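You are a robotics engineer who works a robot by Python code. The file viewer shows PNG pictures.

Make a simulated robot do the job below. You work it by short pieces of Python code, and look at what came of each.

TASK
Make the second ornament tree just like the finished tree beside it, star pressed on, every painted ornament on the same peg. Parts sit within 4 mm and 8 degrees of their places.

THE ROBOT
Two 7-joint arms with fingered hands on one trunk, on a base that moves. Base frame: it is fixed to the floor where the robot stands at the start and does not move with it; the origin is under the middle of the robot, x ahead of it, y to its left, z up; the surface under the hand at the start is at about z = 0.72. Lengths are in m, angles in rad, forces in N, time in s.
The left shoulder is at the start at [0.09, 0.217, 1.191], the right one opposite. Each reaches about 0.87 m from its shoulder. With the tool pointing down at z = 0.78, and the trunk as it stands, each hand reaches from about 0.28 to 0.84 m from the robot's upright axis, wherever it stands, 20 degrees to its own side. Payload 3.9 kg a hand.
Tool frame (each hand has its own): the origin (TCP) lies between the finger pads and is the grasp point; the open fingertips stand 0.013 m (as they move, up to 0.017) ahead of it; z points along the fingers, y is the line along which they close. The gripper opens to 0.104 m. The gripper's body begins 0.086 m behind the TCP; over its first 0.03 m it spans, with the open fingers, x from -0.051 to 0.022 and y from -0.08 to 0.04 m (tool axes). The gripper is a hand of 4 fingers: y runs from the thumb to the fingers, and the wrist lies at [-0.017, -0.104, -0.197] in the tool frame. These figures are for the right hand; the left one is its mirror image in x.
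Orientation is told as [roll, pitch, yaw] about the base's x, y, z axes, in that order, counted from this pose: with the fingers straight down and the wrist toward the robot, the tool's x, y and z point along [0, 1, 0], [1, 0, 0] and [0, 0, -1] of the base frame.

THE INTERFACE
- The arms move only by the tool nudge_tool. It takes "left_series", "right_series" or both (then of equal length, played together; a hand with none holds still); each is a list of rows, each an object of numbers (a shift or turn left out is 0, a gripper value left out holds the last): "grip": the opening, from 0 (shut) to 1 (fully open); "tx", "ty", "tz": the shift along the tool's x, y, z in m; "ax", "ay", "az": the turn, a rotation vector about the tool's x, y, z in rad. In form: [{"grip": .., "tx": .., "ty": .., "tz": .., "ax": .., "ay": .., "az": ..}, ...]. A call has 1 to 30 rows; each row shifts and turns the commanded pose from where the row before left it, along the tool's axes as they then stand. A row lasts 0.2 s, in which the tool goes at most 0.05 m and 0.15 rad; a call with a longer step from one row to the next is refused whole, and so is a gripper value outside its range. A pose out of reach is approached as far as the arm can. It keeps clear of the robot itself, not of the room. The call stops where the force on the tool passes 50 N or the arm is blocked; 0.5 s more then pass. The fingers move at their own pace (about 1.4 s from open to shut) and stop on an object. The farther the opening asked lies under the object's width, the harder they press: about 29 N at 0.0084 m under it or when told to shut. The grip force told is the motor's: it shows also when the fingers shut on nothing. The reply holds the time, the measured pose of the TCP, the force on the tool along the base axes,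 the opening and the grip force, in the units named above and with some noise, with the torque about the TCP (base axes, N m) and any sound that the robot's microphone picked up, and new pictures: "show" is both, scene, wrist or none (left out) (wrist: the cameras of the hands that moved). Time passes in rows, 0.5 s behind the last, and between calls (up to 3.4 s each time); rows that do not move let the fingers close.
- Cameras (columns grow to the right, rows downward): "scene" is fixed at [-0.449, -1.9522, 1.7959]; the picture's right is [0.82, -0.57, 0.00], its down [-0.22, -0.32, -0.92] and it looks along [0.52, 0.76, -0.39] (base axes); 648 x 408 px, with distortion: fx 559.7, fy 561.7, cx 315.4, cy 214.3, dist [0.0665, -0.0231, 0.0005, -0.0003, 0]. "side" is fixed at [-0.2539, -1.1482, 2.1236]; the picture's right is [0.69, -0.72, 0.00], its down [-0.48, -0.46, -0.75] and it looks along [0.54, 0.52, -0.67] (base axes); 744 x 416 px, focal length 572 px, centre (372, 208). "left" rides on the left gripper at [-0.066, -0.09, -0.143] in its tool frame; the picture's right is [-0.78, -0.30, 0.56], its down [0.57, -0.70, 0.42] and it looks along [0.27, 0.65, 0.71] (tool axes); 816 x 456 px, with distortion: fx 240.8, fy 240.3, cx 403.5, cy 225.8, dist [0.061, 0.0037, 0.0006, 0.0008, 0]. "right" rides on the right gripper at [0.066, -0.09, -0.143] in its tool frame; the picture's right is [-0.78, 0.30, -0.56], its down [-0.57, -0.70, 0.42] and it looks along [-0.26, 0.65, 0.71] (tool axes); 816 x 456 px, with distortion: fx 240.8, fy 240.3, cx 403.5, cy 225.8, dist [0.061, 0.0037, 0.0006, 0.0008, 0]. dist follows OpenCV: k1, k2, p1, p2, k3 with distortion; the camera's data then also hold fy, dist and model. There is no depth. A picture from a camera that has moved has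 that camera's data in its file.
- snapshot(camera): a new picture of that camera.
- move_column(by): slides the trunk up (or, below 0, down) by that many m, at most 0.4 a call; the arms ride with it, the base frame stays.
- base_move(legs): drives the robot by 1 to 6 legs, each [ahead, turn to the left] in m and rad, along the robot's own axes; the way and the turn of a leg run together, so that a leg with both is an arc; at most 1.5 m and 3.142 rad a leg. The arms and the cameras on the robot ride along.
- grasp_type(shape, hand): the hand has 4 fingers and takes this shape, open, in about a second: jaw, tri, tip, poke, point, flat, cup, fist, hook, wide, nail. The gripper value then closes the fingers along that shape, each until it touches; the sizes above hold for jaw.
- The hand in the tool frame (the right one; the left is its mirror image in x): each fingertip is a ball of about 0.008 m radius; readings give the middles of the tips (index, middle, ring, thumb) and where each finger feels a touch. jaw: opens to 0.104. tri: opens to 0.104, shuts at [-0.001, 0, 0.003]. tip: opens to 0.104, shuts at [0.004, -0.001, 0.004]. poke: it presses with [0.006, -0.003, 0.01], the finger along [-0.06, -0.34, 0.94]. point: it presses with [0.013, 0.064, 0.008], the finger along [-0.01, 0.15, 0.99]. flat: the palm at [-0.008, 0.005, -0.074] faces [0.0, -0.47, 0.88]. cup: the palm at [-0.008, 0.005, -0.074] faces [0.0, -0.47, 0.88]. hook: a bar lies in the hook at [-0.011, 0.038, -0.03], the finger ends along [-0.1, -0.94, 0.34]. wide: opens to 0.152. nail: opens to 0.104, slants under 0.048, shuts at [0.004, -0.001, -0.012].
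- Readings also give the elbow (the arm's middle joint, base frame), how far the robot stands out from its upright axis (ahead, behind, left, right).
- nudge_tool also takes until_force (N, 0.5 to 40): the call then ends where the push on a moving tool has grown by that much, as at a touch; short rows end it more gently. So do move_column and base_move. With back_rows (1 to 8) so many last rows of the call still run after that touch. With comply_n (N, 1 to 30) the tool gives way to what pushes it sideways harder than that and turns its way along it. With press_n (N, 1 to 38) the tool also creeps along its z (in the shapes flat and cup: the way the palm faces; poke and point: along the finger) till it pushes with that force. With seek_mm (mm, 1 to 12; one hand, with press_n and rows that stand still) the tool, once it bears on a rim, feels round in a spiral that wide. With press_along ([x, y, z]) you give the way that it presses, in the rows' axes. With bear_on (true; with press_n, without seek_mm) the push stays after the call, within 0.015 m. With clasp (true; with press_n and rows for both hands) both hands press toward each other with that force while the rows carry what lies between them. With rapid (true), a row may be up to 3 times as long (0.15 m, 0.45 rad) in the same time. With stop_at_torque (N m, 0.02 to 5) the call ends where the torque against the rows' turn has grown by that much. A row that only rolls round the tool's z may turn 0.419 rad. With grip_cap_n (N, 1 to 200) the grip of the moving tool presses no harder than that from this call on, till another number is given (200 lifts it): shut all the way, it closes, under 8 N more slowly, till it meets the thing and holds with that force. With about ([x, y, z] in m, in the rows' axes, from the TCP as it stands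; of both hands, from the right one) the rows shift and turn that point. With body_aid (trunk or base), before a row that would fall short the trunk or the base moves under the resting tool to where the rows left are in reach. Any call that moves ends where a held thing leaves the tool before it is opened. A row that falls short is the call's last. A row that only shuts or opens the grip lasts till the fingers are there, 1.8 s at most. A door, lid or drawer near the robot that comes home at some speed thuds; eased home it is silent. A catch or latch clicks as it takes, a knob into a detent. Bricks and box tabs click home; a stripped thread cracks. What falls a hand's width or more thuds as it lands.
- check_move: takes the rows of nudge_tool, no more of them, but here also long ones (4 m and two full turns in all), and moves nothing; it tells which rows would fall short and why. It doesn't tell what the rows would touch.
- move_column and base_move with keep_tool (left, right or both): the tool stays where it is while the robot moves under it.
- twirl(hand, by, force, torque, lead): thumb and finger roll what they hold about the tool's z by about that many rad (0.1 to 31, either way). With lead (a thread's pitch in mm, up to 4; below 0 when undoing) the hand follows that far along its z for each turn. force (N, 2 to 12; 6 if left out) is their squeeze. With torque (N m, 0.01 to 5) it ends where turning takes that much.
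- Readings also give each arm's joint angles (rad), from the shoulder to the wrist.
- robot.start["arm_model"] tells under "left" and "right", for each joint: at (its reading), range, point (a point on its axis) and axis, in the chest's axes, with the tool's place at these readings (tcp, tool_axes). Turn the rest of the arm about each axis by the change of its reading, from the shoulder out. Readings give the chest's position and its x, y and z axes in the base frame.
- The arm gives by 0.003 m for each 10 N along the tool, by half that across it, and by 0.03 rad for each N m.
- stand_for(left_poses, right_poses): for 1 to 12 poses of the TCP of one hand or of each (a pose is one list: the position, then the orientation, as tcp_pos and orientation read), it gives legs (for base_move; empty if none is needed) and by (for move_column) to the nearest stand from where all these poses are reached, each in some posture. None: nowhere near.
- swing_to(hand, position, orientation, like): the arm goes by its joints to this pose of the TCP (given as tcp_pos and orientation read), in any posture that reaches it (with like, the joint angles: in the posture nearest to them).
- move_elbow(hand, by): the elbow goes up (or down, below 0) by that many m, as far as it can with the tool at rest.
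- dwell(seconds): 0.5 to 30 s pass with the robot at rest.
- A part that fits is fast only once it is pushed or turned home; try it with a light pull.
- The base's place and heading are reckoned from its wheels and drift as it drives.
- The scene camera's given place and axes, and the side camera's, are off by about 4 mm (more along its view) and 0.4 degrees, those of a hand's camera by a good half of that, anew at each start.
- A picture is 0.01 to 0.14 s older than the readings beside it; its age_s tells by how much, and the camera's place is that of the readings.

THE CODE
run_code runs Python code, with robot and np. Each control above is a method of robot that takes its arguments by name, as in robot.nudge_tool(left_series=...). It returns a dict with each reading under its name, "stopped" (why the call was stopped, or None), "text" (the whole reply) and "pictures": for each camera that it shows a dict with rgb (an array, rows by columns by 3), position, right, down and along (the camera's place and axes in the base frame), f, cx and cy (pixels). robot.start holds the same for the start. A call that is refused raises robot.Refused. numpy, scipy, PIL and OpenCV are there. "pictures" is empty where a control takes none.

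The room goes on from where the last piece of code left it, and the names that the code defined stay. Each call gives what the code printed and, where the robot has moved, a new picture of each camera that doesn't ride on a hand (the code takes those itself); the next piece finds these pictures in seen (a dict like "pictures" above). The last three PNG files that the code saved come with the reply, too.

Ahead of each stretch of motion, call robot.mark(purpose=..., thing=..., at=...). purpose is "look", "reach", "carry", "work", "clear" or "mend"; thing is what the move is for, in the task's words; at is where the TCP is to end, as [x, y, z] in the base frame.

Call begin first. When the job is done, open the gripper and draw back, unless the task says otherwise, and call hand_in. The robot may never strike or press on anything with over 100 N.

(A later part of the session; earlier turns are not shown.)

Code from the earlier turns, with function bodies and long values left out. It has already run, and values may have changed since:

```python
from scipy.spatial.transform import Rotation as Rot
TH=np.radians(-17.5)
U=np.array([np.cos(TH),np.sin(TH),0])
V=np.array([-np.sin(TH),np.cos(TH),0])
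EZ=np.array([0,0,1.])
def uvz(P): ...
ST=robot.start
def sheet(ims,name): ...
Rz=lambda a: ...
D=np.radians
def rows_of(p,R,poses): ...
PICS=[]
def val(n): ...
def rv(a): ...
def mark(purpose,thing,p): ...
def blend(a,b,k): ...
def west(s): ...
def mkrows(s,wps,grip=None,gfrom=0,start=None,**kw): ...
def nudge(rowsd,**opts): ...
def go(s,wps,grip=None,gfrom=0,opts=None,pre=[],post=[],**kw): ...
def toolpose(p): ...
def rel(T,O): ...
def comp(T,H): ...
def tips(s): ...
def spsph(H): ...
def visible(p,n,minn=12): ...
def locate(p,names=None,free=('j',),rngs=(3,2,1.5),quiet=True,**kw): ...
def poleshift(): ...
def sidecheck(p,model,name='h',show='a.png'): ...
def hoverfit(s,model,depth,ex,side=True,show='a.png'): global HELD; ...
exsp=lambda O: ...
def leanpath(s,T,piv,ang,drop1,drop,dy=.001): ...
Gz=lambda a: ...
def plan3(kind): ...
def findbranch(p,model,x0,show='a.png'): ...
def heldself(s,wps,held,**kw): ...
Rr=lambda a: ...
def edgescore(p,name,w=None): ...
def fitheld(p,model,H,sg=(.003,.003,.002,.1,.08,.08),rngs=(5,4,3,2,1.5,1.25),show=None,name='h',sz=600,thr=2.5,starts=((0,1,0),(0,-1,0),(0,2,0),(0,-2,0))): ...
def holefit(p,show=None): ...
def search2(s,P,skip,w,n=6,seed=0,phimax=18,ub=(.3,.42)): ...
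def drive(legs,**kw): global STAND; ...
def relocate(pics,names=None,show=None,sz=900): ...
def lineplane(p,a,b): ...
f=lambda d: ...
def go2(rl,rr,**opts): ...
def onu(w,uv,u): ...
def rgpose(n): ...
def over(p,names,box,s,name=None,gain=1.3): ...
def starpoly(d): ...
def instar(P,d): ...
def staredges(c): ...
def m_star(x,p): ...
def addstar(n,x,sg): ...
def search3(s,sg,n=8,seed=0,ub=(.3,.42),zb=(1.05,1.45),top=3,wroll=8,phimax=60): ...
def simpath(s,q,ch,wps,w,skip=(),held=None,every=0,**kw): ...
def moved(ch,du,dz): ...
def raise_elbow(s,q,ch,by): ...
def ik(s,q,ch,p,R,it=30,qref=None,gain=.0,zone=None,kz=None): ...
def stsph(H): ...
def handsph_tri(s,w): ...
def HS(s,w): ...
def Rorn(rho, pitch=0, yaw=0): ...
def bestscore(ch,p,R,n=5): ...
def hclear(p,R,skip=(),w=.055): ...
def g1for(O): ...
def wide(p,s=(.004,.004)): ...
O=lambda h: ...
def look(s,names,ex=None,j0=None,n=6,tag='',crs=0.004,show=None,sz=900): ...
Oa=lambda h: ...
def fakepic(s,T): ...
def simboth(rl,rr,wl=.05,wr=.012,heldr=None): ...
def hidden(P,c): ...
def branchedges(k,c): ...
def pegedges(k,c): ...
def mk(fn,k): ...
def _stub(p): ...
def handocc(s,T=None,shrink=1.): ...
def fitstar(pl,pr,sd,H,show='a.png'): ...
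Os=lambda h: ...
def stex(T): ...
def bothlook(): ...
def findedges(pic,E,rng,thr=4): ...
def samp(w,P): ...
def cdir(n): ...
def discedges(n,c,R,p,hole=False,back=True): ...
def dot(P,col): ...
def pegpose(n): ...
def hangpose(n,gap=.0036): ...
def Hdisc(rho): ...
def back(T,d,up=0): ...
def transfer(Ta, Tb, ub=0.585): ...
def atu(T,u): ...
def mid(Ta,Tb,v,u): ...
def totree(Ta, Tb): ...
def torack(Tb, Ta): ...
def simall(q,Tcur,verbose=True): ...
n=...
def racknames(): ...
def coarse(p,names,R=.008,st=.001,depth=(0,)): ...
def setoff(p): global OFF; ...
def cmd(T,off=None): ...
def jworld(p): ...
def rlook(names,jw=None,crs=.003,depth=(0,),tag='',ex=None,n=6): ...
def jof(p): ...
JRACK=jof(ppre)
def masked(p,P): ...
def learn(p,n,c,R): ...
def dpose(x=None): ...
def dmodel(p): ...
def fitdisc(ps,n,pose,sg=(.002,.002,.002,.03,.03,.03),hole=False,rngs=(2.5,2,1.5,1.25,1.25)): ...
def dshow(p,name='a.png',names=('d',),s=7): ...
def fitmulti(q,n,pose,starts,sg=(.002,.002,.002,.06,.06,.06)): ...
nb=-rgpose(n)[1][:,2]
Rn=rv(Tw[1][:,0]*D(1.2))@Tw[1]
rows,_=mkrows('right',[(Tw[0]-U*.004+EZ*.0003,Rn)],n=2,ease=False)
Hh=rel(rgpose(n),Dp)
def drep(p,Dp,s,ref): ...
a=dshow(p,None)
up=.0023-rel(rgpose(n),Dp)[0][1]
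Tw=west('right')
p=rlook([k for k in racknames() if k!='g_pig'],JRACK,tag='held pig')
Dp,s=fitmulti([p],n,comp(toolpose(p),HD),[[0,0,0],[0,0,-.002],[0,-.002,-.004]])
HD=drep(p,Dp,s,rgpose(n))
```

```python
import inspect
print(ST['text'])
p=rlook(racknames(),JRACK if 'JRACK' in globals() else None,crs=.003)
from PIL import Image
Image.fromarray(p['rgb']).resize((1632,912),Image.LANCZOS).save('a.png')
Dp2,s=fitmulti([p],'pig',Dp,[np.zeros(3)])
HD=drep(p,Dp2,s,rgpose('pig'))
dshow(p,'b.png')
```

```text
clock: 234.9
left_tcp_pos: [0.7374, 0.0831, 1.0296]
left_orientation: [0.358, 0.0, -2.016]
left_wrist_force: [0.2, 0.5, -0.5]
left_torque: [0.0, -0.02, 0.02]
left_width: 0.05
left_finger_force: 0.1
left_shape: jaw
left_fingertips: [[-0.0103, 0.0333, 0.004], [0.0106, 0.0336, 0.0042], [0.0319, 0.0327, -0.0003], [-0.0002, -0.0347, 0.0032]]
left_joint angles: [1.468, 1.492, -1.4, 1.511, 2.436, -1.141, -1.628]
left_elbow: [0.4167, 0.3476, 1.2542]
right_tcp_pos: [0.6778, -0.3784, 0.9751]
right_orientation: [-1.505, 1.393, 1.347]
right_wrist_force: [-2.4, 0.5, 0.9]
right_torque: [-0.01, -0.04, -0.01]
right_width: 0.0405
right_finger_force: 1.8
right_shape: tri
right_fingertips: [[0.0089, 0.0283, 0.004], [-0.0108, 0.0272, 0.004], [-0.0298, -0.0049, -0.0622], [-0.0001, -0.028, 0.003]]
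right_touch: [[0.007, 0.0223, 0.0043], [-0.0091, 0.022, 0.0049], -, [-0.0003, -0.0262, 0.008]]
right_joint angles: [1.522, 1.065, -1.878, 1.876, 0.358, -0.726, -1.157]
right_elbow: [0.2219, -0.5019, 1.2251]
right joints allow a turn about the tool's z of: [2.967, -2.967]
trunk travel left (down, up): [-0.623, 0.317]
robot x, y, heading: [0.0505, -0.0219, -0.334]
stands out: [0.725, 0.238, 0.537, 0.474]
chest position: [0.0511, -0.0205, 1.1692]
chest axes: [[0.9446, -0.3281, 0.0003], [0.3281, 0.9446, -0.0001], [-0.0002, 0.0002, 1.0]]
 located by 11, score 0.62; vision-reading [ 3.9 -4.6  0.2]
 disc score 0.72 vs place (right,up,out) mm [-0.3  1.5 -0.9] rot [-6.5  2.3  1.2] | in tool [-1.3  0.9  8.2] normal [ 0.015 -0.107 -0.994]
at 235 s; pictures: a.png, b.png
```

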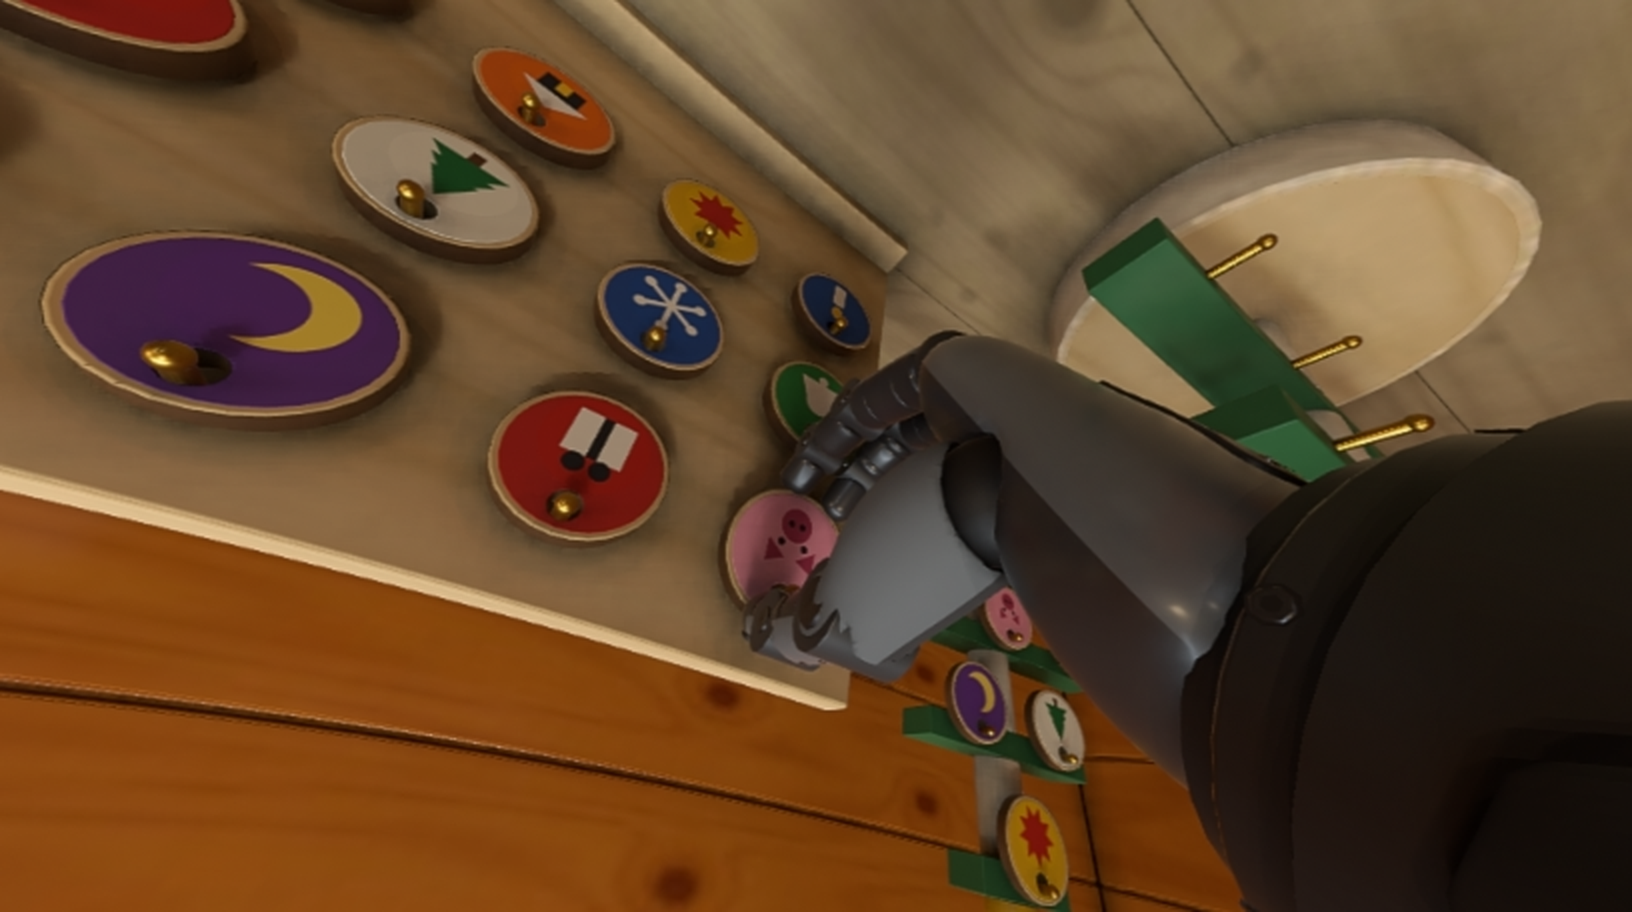

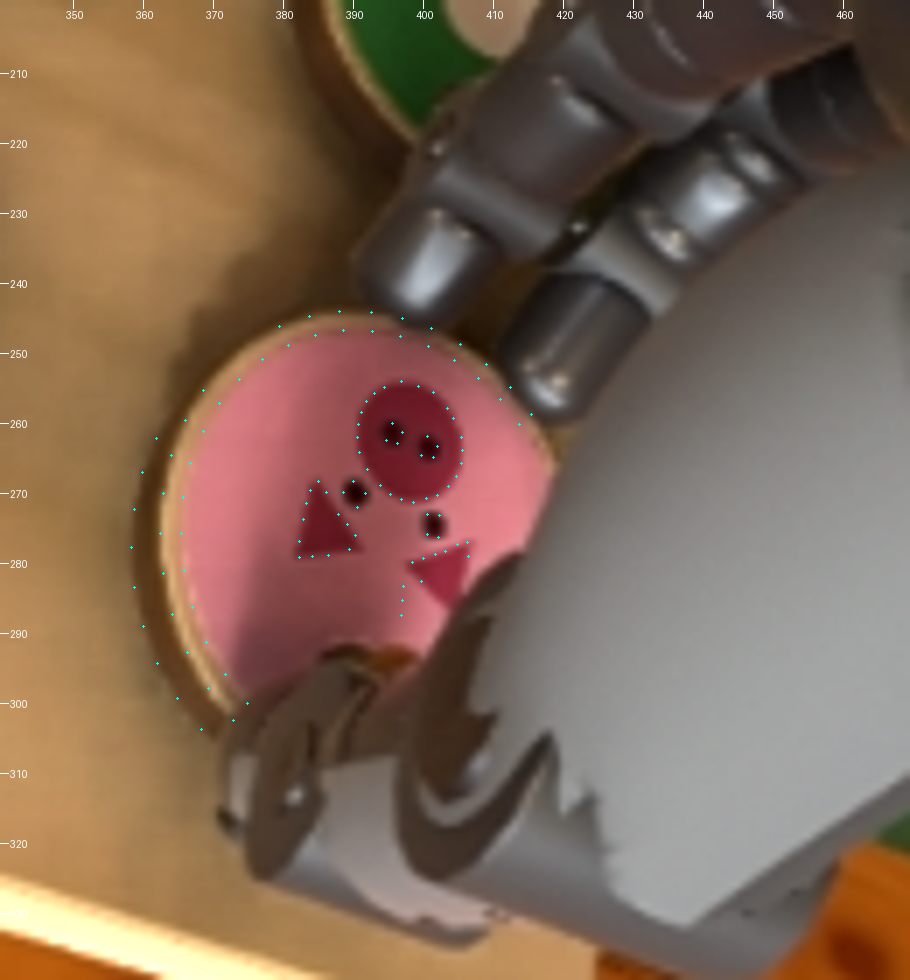

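```python
T0=west('right'); piv=T0[0]+T0[1]@np.array([0,-.025,.017])
def about(T,c,R): return (c+R@(T[0]-c),R@T[1])
T1=about(T0,piv,rv(T0[1][:,0]*D(-7)))
print(uvz(T1[0]-T0[0])*1000, val('rg'))
mark('mend','pig ornament',T1[0])
r=go('right',[T1],n=4); tips('right')
p=rlook(racknames(),jof(p),crs=.002)
Dq=about(Dp2,Dp2[0]+Dp2[1][:,1]*.026-Dp2[1][:,2]*.008,rv(T0[1][:,0]*D(-7)))
Dp,s=fitmulti([p],'pig',Dq,[np.zeros(3),np.array([0,0,-.003])]); HD=drep(p,Dp,s,rgpose('pig')); dshow(p)
```

```text
[-2.8949 -0.4218  2.251 ] [ 0.6519 -0.4925  0.8979 -0.3013  0.0782  0.0752]
  vs plan mm [-1.5  0.3  1.5] deg [ 0.1 -0.1  0. ]
right uvz [ 0.7544 -0.152   0.98  ] F [-4.3, 0.8, -1.1] T [0.0, -0.1, 0.01] w 0.039 ff 0.6 q [ 1.63  1.08 -1.92  1.9   0.62 -0.68 -1.31] elb [ 0.36 -0.4   1.25] chz 1.1692
  t 236.0 stopped: None right_touch: [[0.0073, 0.0215, 0.0052], [-0.0096, 0.0215, 0.0049], -, [-0.0001, -0.0275, 0.0103]] right joints allow a turn about the tool's z of: [2.967, -2.793]
  tips [[0.0089, 0.0283, 0.004], [-0.0108, 0.0272, 0.004], [-0.03, -0.0066, -0.0561], [0.0008, -0.0264, 0.0028]] ['right_touch: [[0.0073, 0.0215, 0.0052], [-0.0096, 0.0215, 0.0049], None, [-0.0001, -0.0275, 0.0103]]']
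 located by 12, score 0.60; vision-reading [ 5.  -6.3 -1.9]
 disc score 0.74 vs place (right,up,out) mm [0.4 4.6 1.3] rot [-12.8   2.7   0.7] | in tool [-1.4 -0.4  8.7] normal [ 0.002 -0.102 -0.995]
at 236 s; pictures: scene, side, a.png
```

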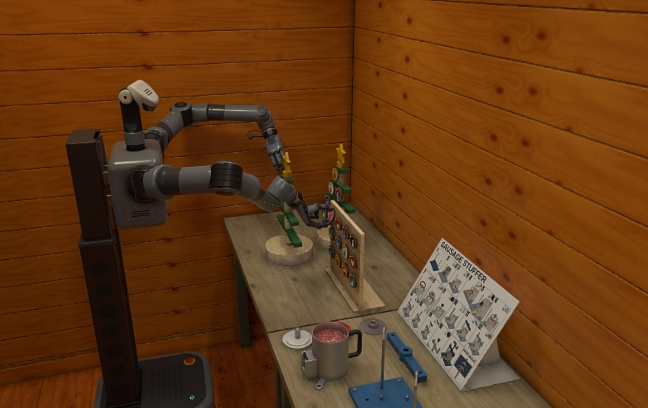

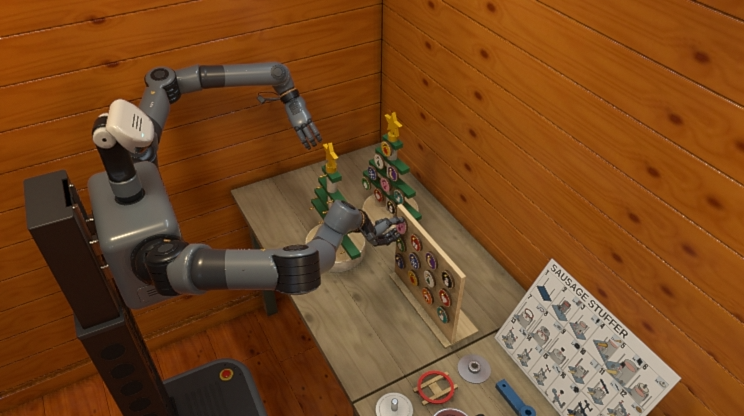

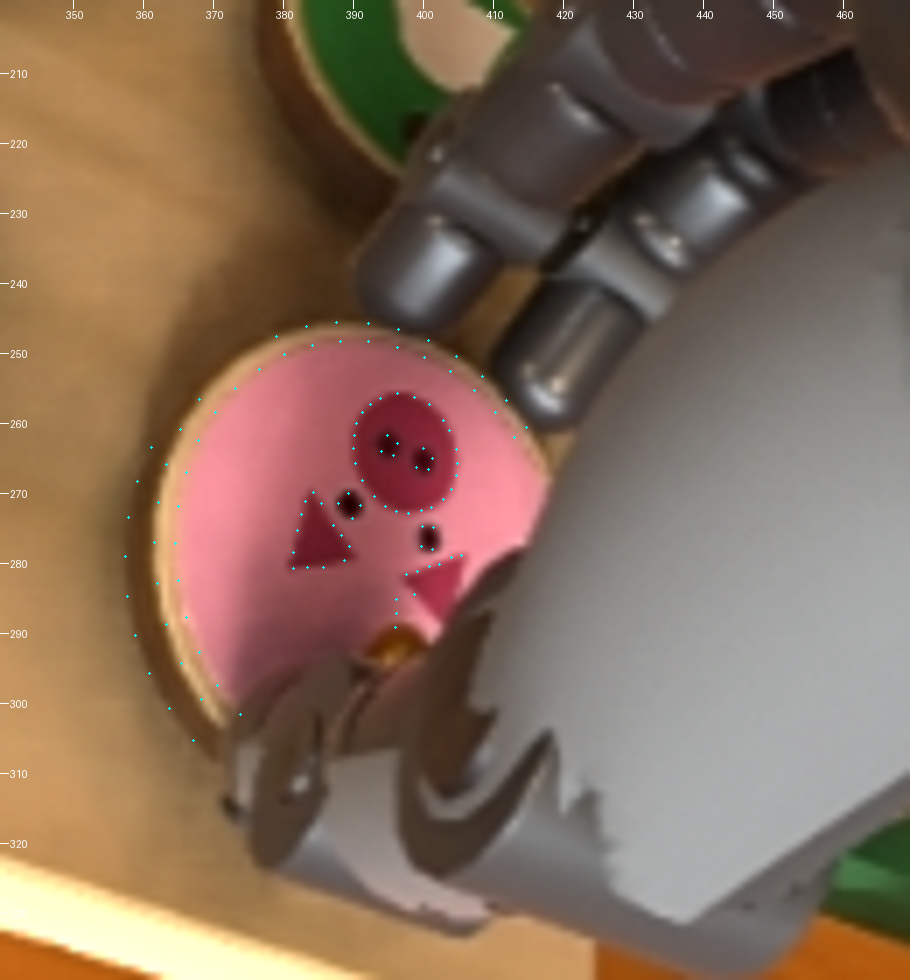

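```python
mark('mend','pig ornament',west('right')[0])
r=nudge({'right':[{'grip':.47,'tz':-.001},{'grip':.56,'tz':-.001},{}]}); tips('right')
p=rlook(racknames(),jof(p),crs=.002)
c,R=rgpose('pig')
Dp,s=fitmulti([p],'pig',(c,R),[np.zeros(3),np.array([0,0,-.003]),np.array([0,0,.002])]); HD=drep(p,Dp,s,rgpose('pig')); dshow(p)
```

```text
vs plan mm [0.8 0.6 0.5] deg [-0.1  0.   0. ]
right uvz [ 0.7542 -0.1517  0.9798] F [-0.2, 0.8, 0.1] T [-0.01, 0.02, 0.0] w 0.0586 ff 0.0 q [ 1.63  1.08 -1.92  1.9   0.62 -0.68 -1.31] elb [ 0.36 -0.4   1.25] chz 1.1695
  t 237.0 stopped: None right joints allow a turn about the tool's z of: [2.967, -2.793]
  tips [[0.0094, 0.0372, 0.0038], [-0.0106, 0.0371, 0.0041], [-0.0296, -0.0068, -0.0547], [-0.0005, -0.04, 0.0031]] []
 located by 12, score 0.60; vision-reading [ 4.8 -6.  -1.4]
 disc score 0.69 vs place (right,up,out) mm [-0.6 -0.9 -3.3] rot [ 0.8  3.6 -1.6] | in tool [-0.8  4.6 14.4] normal [ 0.06   0.135 -0.989]
at 237 s; pictures: scene, side, a.png
```

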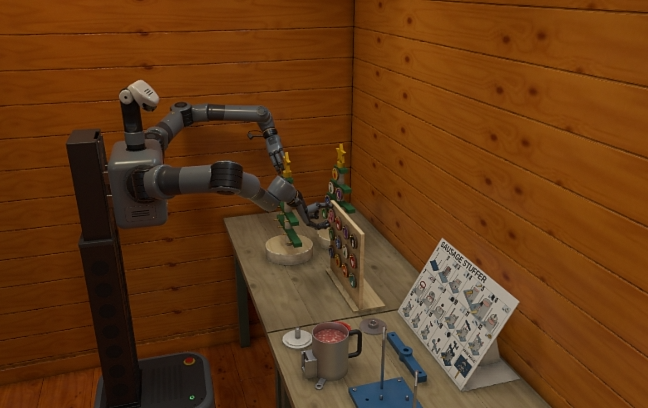

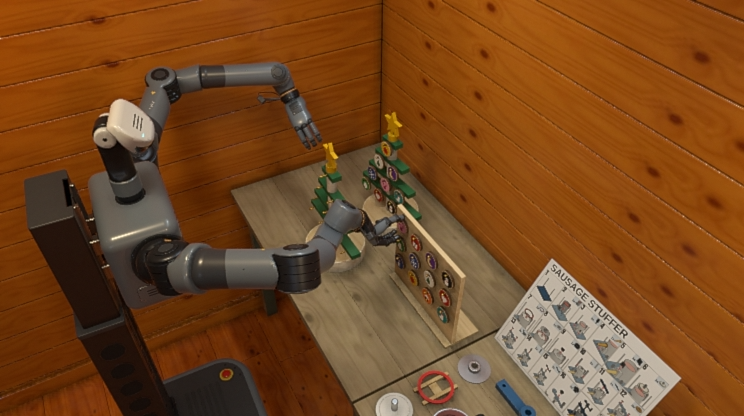

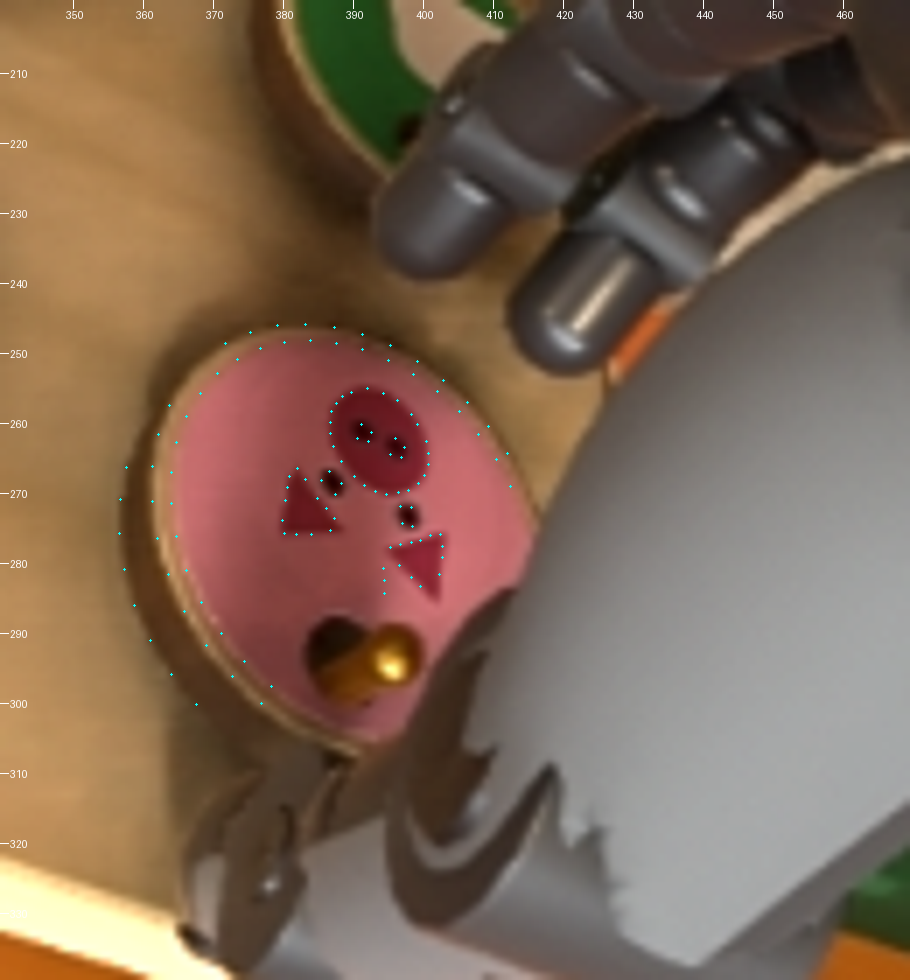

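```python
def hungfit(q,n,ref):
    out=None
    for d in (0,-.002,-.004,.002):
        Dq=fitdisc([q],n,(ref[0]+ref[1][:,2]*d,ref[1]),sg=(.0004,.0001,.004,.005,.06,.02),hole=True,rngs=(2.5,2,1.5,1.25,1.25)); s=edgescore(q,'d')
        if out is None or s>out[0]: out=(s,Dq)
    return out[1],out[0]
rp=[q for q in PICS if q['cam']=='right'][-14:]
for q in rp:
    try:
        Dq,s=hungfit(q,'pig',rgpose('pig')); print(q['id'],q['st']['clock'],q['st']['right_width'],end=' '); drep(q,Dq,s,rgpose('pig'))
    except Exception as e: print(q['id'],e)
Dp,s=hungfit(p,'pig',rgpose('pig')); dshow(p)
```

```text
j102 206.6 0.0035  disc score 0.0 vs place (right,up,out) mm [0. 0. 0.] rot [0. 0. 0.] | in tool [-144.4   81.8  242.4] normal [ 0.162 -0.987 -0.019]
j107 217.6 0.0569  disc score 0.74 vs place (right,up,out) mm [-0.1 -0.  -0.1] rot [0.  0.  0.2] | in tool [-6.7  6.2 33.5] normal [-0.001 -0.002 -1.   ]
j108 219.5 0.0569  disc score 0.61 vs place (right,up,out) mm [-0.5 -0.  -2.1] rot [ 0.5 -1.3  1.5] | in tool [0.1 7.2 5.4] normal [-0.021  0.01  -1.   ]
j109 220.5 0.0568  disc score 0.68 vs place (right,up,out) mm [ 0.3 -0.  -4.6] rot [-0.   1.1  4.7] | in tool [0.5 3.2 6.8] normal [ 0.019 -0.006 -1.   ]
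j110 220.5 0.0568  disc score 0.68 vs place (right,up,out) mm [ 0.3 -0.  -4.6] rot [0.  1.1 4.7] | in tool [0.5 3.2 6.8] normal [ 0.019 -0.006 -1.   ]
j111 222.7 0.0446  disc score 0.14 vs place (right,up,out) mm [ 1.  -0.1 -3.8] rot [0.  0.7 1.2] | in tool [-0.   5.3  6.1] normal [ 0.015  0.018 -1.   ]
j114 227.3 0.0595  disc score 0.71 vs place (right,up,out) mm [ 0.8 -0.1 -3.9] rot [0.1 0.5 3.1] | in tool [-0.6  4.3  4.9] normal [ 0.009  0.041 -0.999]
j115 229.7 0.0573  disc score 0.7 vs place (right,up,out) mm [ 0.3 -0.  -4.3] rot [0.  0.8 3.6] | in tool [-0.9  4.1  5.7] normal [ 0.009  0.024 -1.   ]
j116 232.3 0.0527  disc score 0.69 vs place (right,up,out) mm [-0.3  0.  -4.2] rot [0.  0.5 1.9] | in tool [-1.3  1.4  6.2] normal [ 0.004  0.009 -1.   ]
j117 233.6 0.0459  disc score 0.68 vs place (right,up,out) mm [-0.4  0.  -3.9] rot [0.1 1.1 1.8] | in tool [-1.6  2.1  5.6] normal [ 0.015  0.005 -1.   ]
j118 234.9 0.0405  disc score 0.51 vs place (right,up,out) mm [-1.2  0.2 -2.7] rot [-0.3  5.2 -1.6] | in tool [-1.9  2.4 10. ] normal [ 0.084 -0.009 -0.996]
j119 234.9 0.0405  disc score 0.52 vs place (right,up,out) mm [-1.2  0.2 -2.7] rot [-0.3  5.1 -1.5] | in tool [-1.9  2.4 10. ] normal [ 0.083 -0.008 -0.997]
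j120 236.0 0.039  disc score 0.16 vs place (right,up,out) mm [ 0.8 -0.   2.2] rot [0.1 4.3 0.5] | in tool [-0.2  4.2  8.3] normal [ 0.071  0.113 -0.991]
j121 237.0 0.0586  disc score 0.65 vs place (right,up,out) mm [-0.1 -0.  -2.1] rot [ 0.1  2.3 -0.3] | in tool [-0.4  3.7 13.1] normal [ 0.036  0.126 -0.991]
at 237 s; pictures: a.png
```

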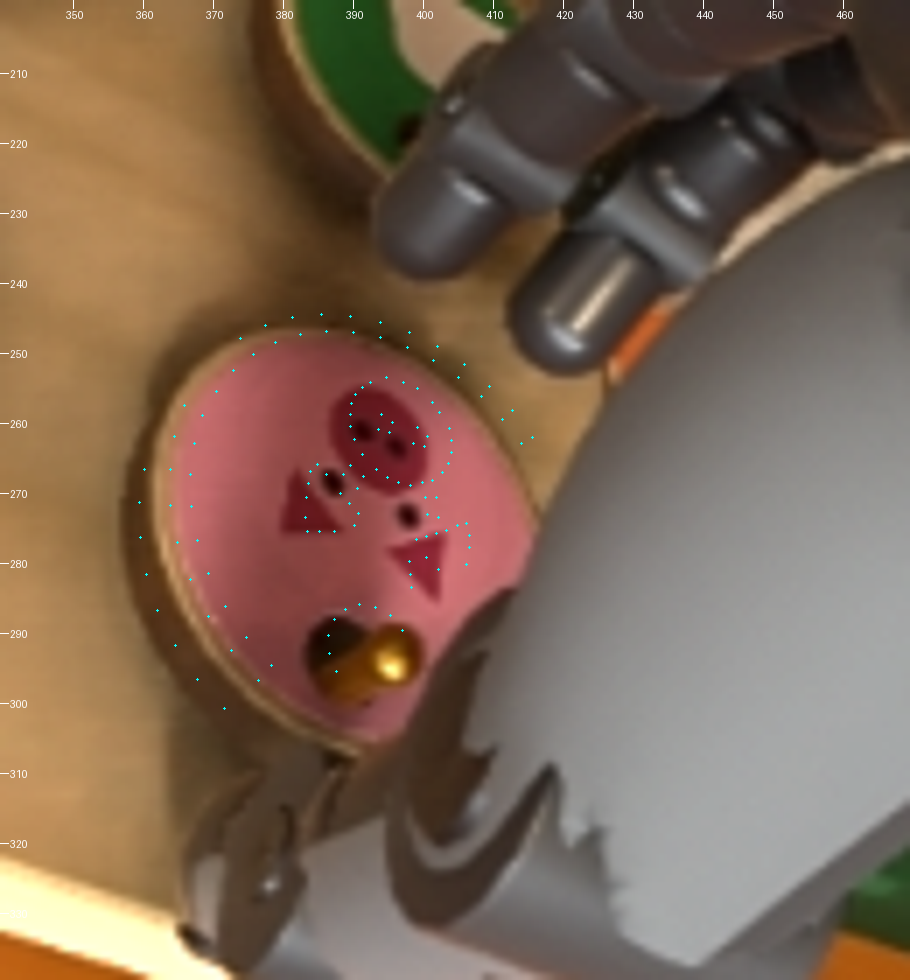

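```python
Dp,s=hungfit(p,'pig',rgpose('pig')); c,R=rgpose('pig'); Dpig=(Dp[0].copy(),R)
def grasp_pose(Dd,rho,h):
    Rt=Rz(np.arctan2(-Dd[1][1,2],-Dd[1][0,2])-TH)@Rorn(D(rho)); return (Dd[0]-Rt@np.array(h),Rt)
Ta=grasp_pose(Dpig,100,(-.0005,.0015,.0135))
print(uvz(Ta[0]-toolpose(p)[0])*1000,np.degrees(Rot.from_matrix(Ta[1]@toolpose(p)[1].T).as_rotvec()))
mark('reach','pig ornament',cmd(Ta)[0])
r=go('right',[cmd(Ta)],grip=.51,n=4); tips('right')
p=rlook(racknames(),jof(p),crs=.003)
Dp,s=hungfit(p,'pig',rgpose('pig')); HD=drep(p,Dp,s,rgpose('pig'))
```

```text
[-0.9816  0.6622 -3.8798] [-2.2479 -7.0908 -1.5428]
  vs plan mm [ 1.5 -0.6 -0.2] deg [0.  0.3 0.1]
right uvz [ 0.7542 -0.152   0.9754] F [0.3, -0.3, 0.4] T [-0.02, 0.02, 0.01] w 0.0518 ff 0.2 q [ 1.52  1.07 -1.88  1.89  0.34 -0.74 -1.14] elb [ 0.36 -0.41  1.22] chz 1.1695
  t 238.3 stopped: None right joints allow a turn about the tool's z of: [2.967, -2.793]
  tips [[0.0104, 0.0345, 0.0039], [-0.0111, 0.0341, 0.0045], [-0.0296, -0.0068, -0.0547], [-0.0007, -0.0352, 0.0034]] []
 located by 11, score 0.57; vision-reading [ 3.7 -5.8 -1.3]
 disc score 0.7 vs place (right,up,out) mm [ 0.4 -0.1 -2.2] rot [0.  1.6 0.1] | in tool [-0.8  1.1 13.7] normal [ 0.026  0.005 -1.   ]
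at 238 s; pictures: scene, side
```

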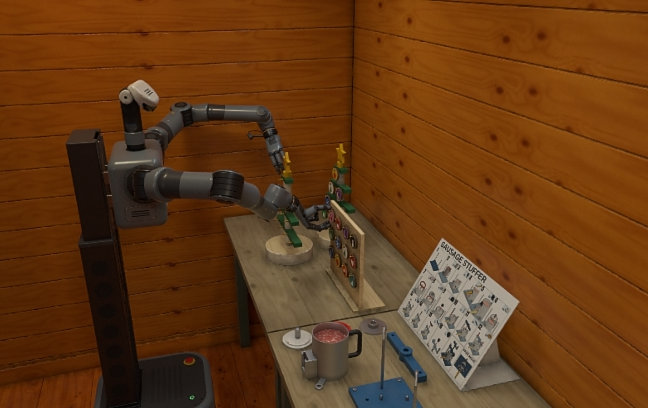

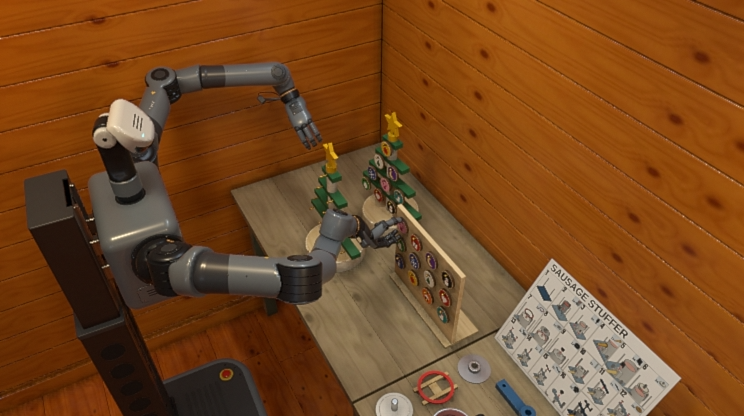

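```python
Dpig=(Dp[0].copy(),R)
Tg=grasp_pose(Dpig,100,(-.0005,.0019,.0036))
print(uvz(Tg[0]-toolpose(p)[0])*1000)
mark('reach','pig ornament',cmd(Tg)[0])
r=go('right',[cmd(Tg)],n=3); tips('right')
p=rlook(racknames(),jof(p),crs=.002)
Dp,s=hungfit(p,'pig',rgpose('pig')); HD=drep(p,Dp,s,rgpose('pig'))
```

```text
[10.0944  0.2489  0.7361]
  vs plan mm [ 0.3 -1.8 -0.3] deg [ 0.1  0.3 -0.3]
right uvz [ 0.7635 -0.1532  0.976 ] F [-1.9, 0.2, 0.6] T [-0.02, 0.05, 0.0] w 0.0519 ff 0.1 q [ 1.51  1.04 -1.87  1.85  0.34 -0.74 -1.15] elb [ 0.36 -0.4   1.22] chz 1.1695
  t 239.1 stopped: None right_touch: [[0.0143, 0.0362, 0.0136], [-0.0135, 0.033, 0.0123], -, -] right joints allow a turn about the tool's z of: [2.967, -2.967]
  tips [[0.0104, 0.0345, 0.0039], [-0.0111, 0.0341, 0.0045], [-0.0296, -0.0068, -0.0547], [-0.0007, -0.0352, 0.0034]] ['right_touch: [[0.0143, 0.0362, 0.0136], [-0.0135, 0.033, 0.0123], None, None]']
 located by 11, score 0.61; vision-reading [ 3.8 -4.1 -1.2]
 disc score 0.67 vs place (right,up,out) mm [-1.4  0.1 -2.6] rot [ 0.1  1.7 -3.5] | in tool [-2.1  2.   4.6] normal [ 0.036 -0.007 -0.999]
at 239 s; pictures: scene, side
```

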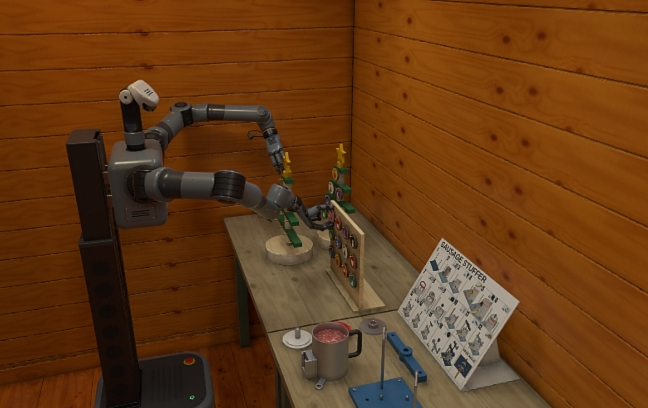

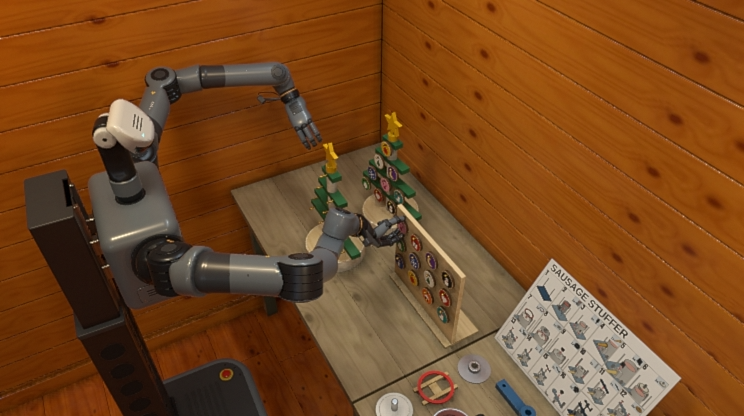

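```python
dshow(p,'b.png')
mark('reach','pig ornament',west('right')[0])
r=nudge({'right':[{'grip':.40}]},grip_cap_n=5); tips('right')
p=rlook(racknames(),jof(p),crs=.002)
Dp,s=fitmulti([p],'pig',Dp,[np.zeros(3),np.array([0,0,-.002]),np.array([.001,0,0])],sg=(.001,.001,.002,.04,.04,.06)); HD=drep(p,Dp,s,rgpose('pig')); dshow(p)
```

```text
vs plan mm [ 0.4 -0.5  0.5] deg [-0.   0.1 -0.3]
right uvz [ 0.7637 -0.1525  0.9767] F [-0.4, 0.0, 0.2] T [0.0, 0.0, 0.0] w 0.0465 ff 5.3 q [ 1.51  1.04 -1.87  1.85  0.34 -0.74 -1.15] elb [ 0.36 -0.4   1.22] chz 1.1695
  t 240.4 stopped: None left_mean force: [0.07, -0.11, 0.0] right_mean force: [-0.59, 0.0, 0.33] right_touch: [[0.0071, 0.0246, 0.004], [-0.0102, 0.0257, 0.0044], -, [-0.0011, -0.0248, 0.0042]] right joints allow a turn about the tool's z of: [2.967, -2.967]
  tips [[0.0103, 0.0322, 0.0048], [-0.0112, 0.0328, 0.0038], [-0.0295, -0.0065, -0.0591], [0.0006, -0.0324, 0.0024]] ['right_touch: [[0.0071, 0.0246, 0.004], [-0.0102, 0.0257, 0.0044], None, [-0.0011, -0.0248, 0.0042]]']
 located by 11, score 0.61; vision-reading [ 3.7 -4.8 -0.9]
 disc score 0.72 vs place (right,up,out) mm [-2.9 -0.4 -3.6] rot [-0.4  0.5 -7.1] | in tool [-3.3  3.7  5.4] normal [ 0.014 -0.013 -1.   ]
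at 240 s; pictures: scene, side, b.png, a.png
```

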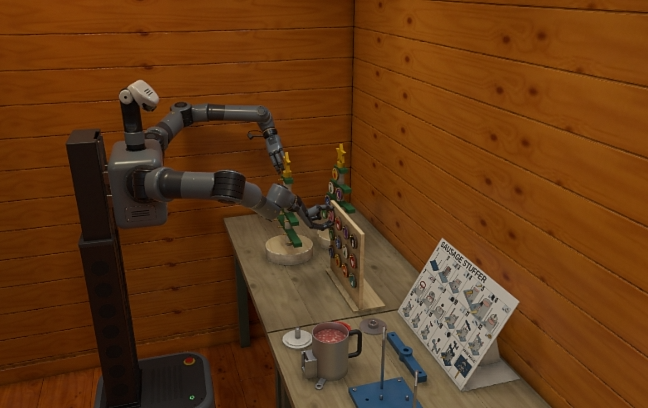

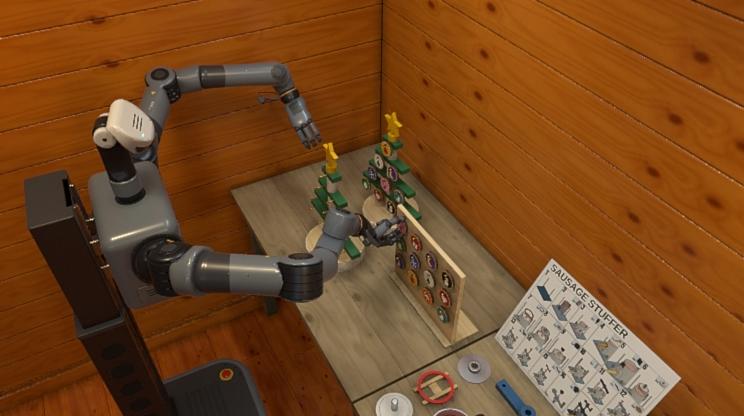

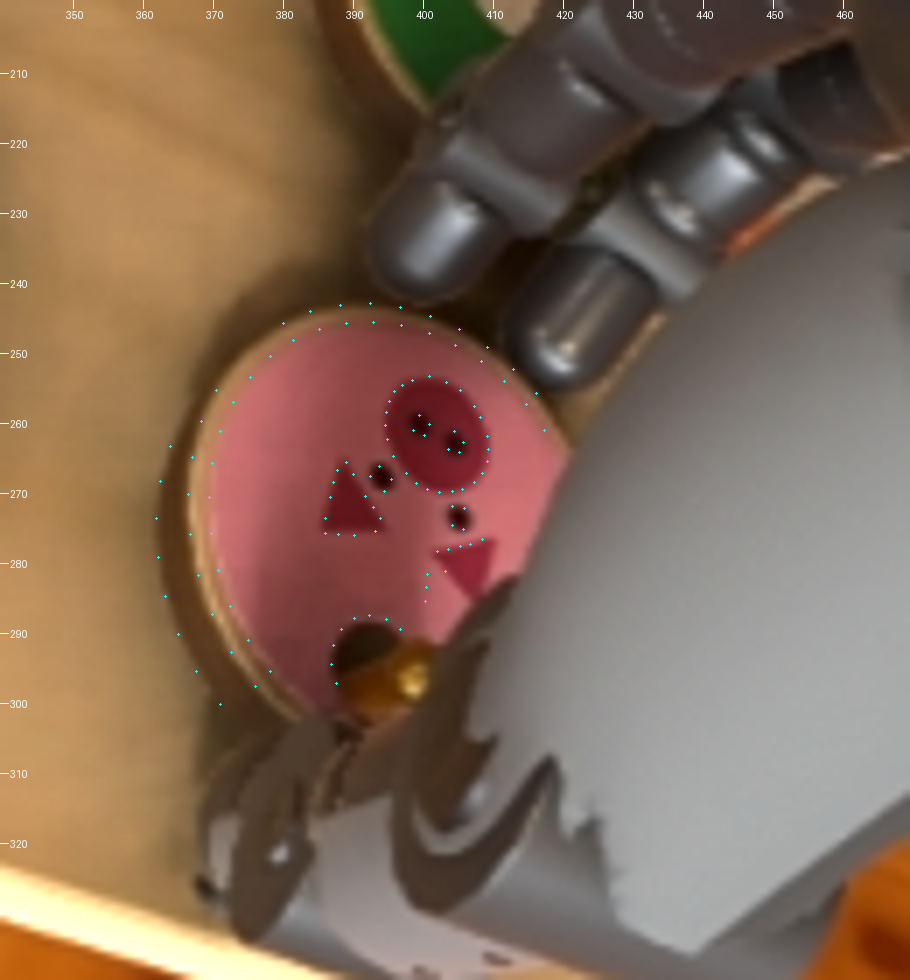

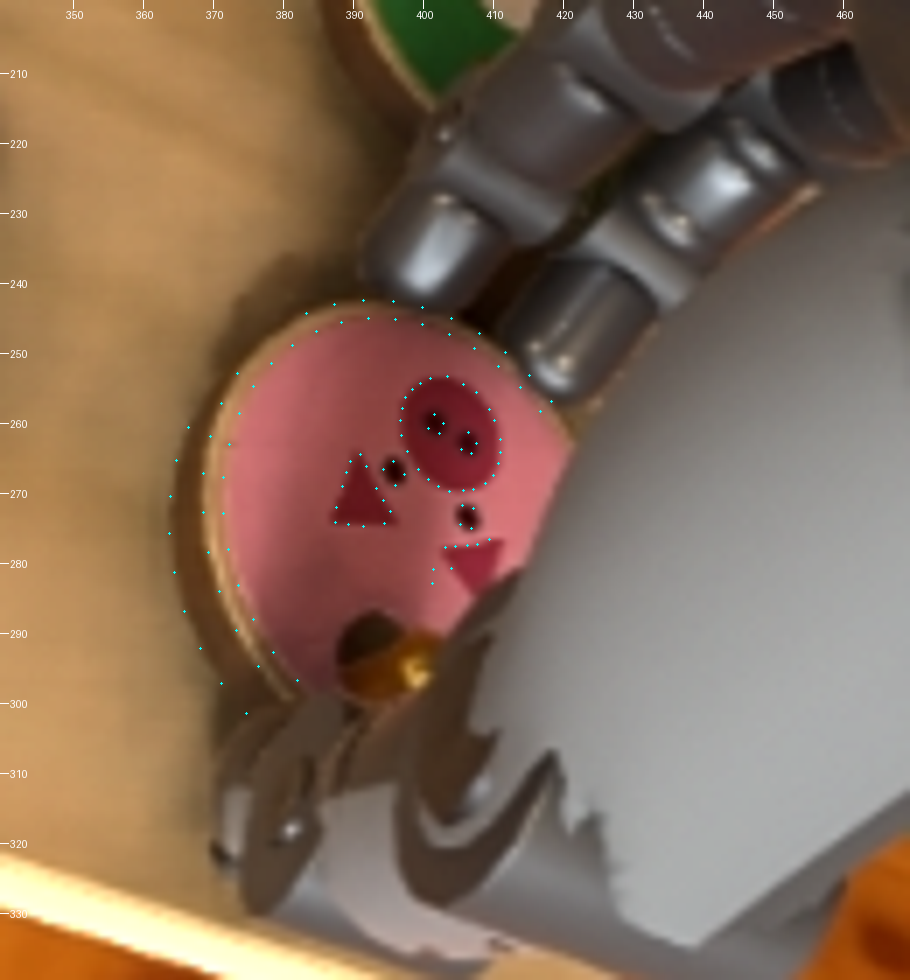

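```python
T0=west('right'); T1=(T0[0]+EZ*.0026-V*.0008,T0[1]); T2=back(T1,.004)
mark('carry','pig ornament',T2[0])
rows=rows_of(*T0,[blend(T0,T1,.6),T1,blend(T1,T2,.5),T2])
r=nudge({'right':rows}); tips('right')
p=rlook(racknames(),jof(p),crs=.002)
Dp,s=fitmulti([p],'pig',comp(toolpose(p),HD),[np.zeros(3),np.array([0,0,-.002]),np.array([.001,0,0])],sg=(.001,.001,.002,.04,.04,.04)); HD=drep(p,Dp,s,rgpose('pig')); dshow(p)
```

```text
vs plan mm [-0.6  0.9  0.2] deg [ 0.1  0.1 -0. ]
right uvz [ 0.7589 -0.1521  0.9792] F [-0.5, -0.4, -0.2] T [0.0, -0.01, -0.02] w 0.0466 ff 4.9 q [ 1.52  1.06 -1.87  1.87  0.34 -0.75 -1.15] elb [ 0.36 -0.4   1.22] chz 1.1695
  t 241.6 stopped: None right_touch: [[0.0073, 0.0251, 0.0033], [-0.0092, 0.0261, 0.0041], -, [-0.0007, -0.0253, 0.0042]] right joints allow a turn about the tool's z of: [2.967, -2.793]
  tips [[0.0103, 0.0322, 0.0048], [-0.0112, 0.0328, 0.0038], [-0.0303, -0.0058, -0.0616], [0.0006, -0.0324, 0.0024]] ['right_touch: [[0.0073, 0.0251, 0.0033], [-0.0092, 0.0261, 0.0041], None, [-0.0007, -0.0253, 0.0042]]']
 located by 11, score 0.62; vision-reading [ 5.  -5.4 -1.3]
 disc score 0.71 vs place (right,up,out) mm [-3.1  1.6 -0.4] rot [-0.3 -0.6 -6.9] | in tool [-3.7  3.9  5.9] normal [-0.005 -0.007 -1.   ]
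at 242 s; pictures: scene, side, a.png
```

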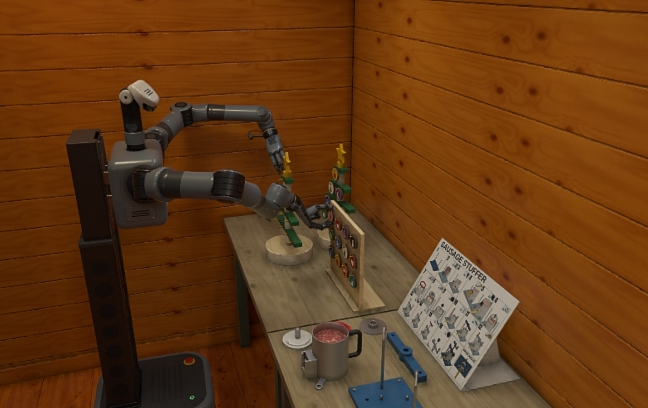

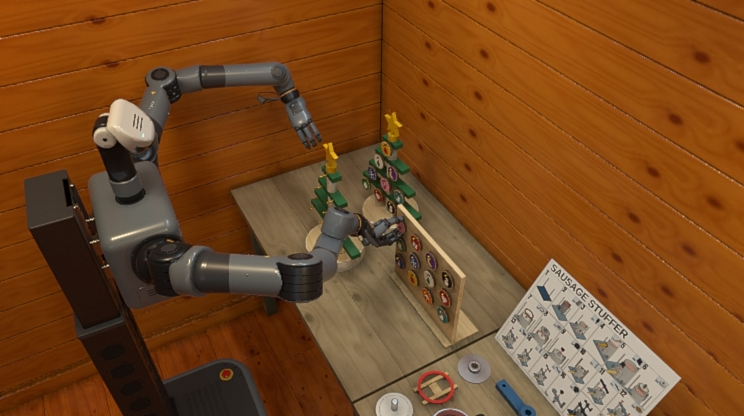

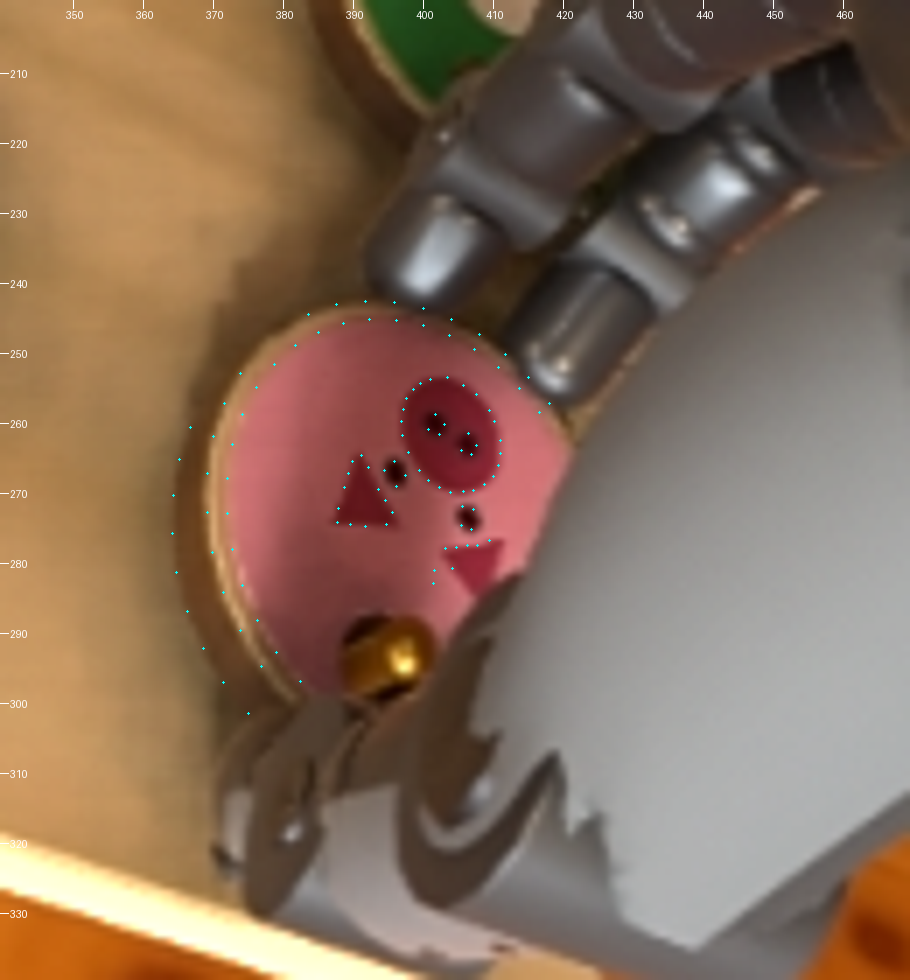

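```python
CAMT=np.array([.066,-.09,-.143])
def fixz(HD,z):
    d=HD[0]-CAMT; return (HD[0]+d*(z-HD[0][2])/d[2],HD[1])
Hc=fixz(HD,.0044); print(Hc[0]*1000, (rel(rgpose('pig'),comp(toolpose(p),Hc))[0]*1000).round(1))
c,R=rgpose('pig'); Drest=(c+R[:,2]*.001,R)
Tp=toolpose(p); Dn=comp(Tp,Hc); roll=Rot.from_matrix(R.T@Dn[1]).as_rotvec()[2]
Rt=rv(-R[:,2]*roll)@Tp[1]; Trel=(Drest[0]-Rt@Hc[0],Rt)
print(uvz(Trel[0]-Tp[0])*1000,np.degrees(roll))
mark('mend','pig ornament',cmd(Trel)[0])
r=go('right',[cmd(Trel)],n=3,post=[{'grip':.49},{}]); tips('right')
p=rlook(racknames(),jof(p),crs=.003)
Dp,s=hungfit(p,'pig',rgpose('pig')); HD=drep(p,Dp,s,rgpose('pig'))
```

```text
[-2.9801  3.0263  4.4   ] [-2.3  2.4  1.1]
[ 0.0638 -1.9394 -1.984 ] -6.932254924072545
  vs plan mm [ 1.4 -0.3 -0.6] deg [ 0.2 -0.2  0.2]
right uvz [ 0.7607 -0.1549  0.9765] F [-0.2, 0.1, 0.0] T [0.01, 0.01, 0.01] w 0.0497 ff 0.1 q [ 1.55  1.02 -1.91  1.87  0.37 -0.82 -1.22] elb [ 0.37 -0.39  1.23] chz 1.1695
  t 242.8 stopped: None left_mean force: [-0.01, 0.47, -0.03] right_mean force: [0.07, -0.26, 0.49] right joints allow a turn about the tool's z of: [3.142, -2.793]
  tips [[0.0097, 0.0318, 0.0047], [-0.0107, 0.0332, 0.0042], [-0.0303, -0.0058, -0.0616], [0.0004, -0.034, 0.003]] []
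 located by 13, score 0.63; vision-reading [ 3.1 -4.6 -0.4]
 disc score 0.66 vs place (right,up,out) mm [ 0.3 -0.   1. ] rot [-0.   0.1  1.2] | in tool [-2.7  3.2  4.6] normal [ 0.005 -0.008 -1.   ]
at 243 s; pictures: scene, side
```

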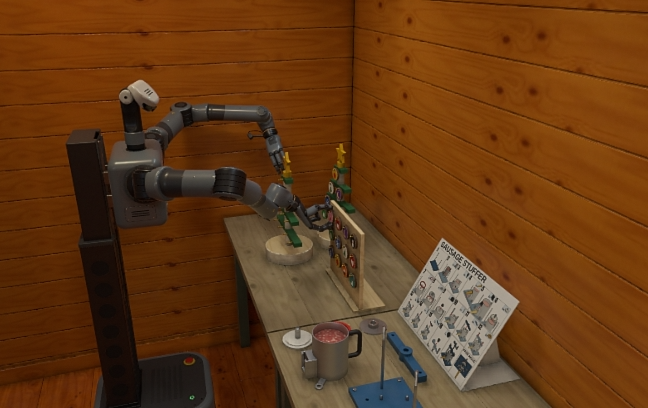

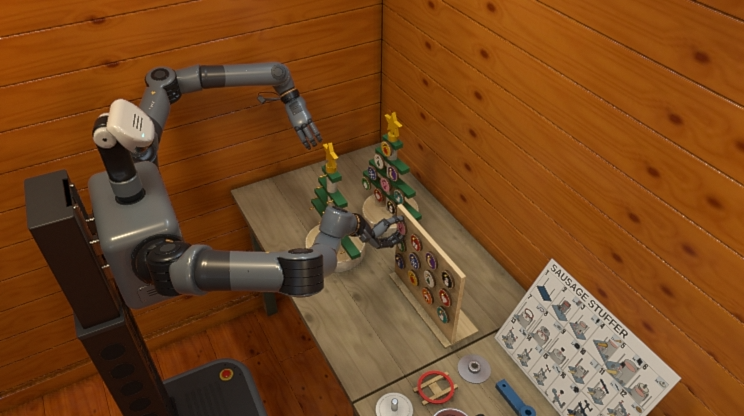

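```python
Dpig=(Dp[0].copy(),R); Tg=grasp_pose(Dpig,100,(-.0012,.0020,.0016))
print(uvz(Tg[0]-toolpose(p)[0])*1000)
mark('mend','pig ornament',cmd(Tg)[0])
r=go('right',[cmd(Tg)],n=3,pre=[{'grip':.55}]); tips('right')
p=rlook(racknames(),jof(p),crs=.003)
Dp,s=hungfit(p,'pig',rgpose('pig')); HD=drep(p,Dp,s,rgpose('pig'))
```

```text
[ 2.9957  1.3357 -1.2499]
  vs plan mm [ 1.1 -1.5 -1. ] deg [ 0.  -0.   0.2]
right uvz [ 0.7639 -0.1549  0.9746] F [-0.8, 0.3, -0.5] T [-0.02, 0.0, -0.01] w 0.0563 ff 0.1 q [ 1.51  1.05 -1.87  1.86  0.35 -0.73 -1.16] elb [ 0.36 -0.4   1.22] chz 1.1695
  t 244.4 stopped: None right joints allow a turn about the tool's z of: [2.967, -2.793]
  tips [[0.0099, 0.0357, 0.0032], [-0.0109, 0.0359, 0.0041], [-0.0304, -0.007, -0.0539], [0.0, -0.0369, 0.0031]] []
 located by 11, score 0.61; vision-reading [ 3.1 -3.8 -0.4]
 disc score 0.68 vs place (right,up,out) mm [ 0.3 -0.   1.1] rot [ 0.  -0.3  0.9] | in tool [-1.7  1.5  1.3] normal [-0.007  0.003 -1.   ]
at 244 s; pictures: scene, side
```

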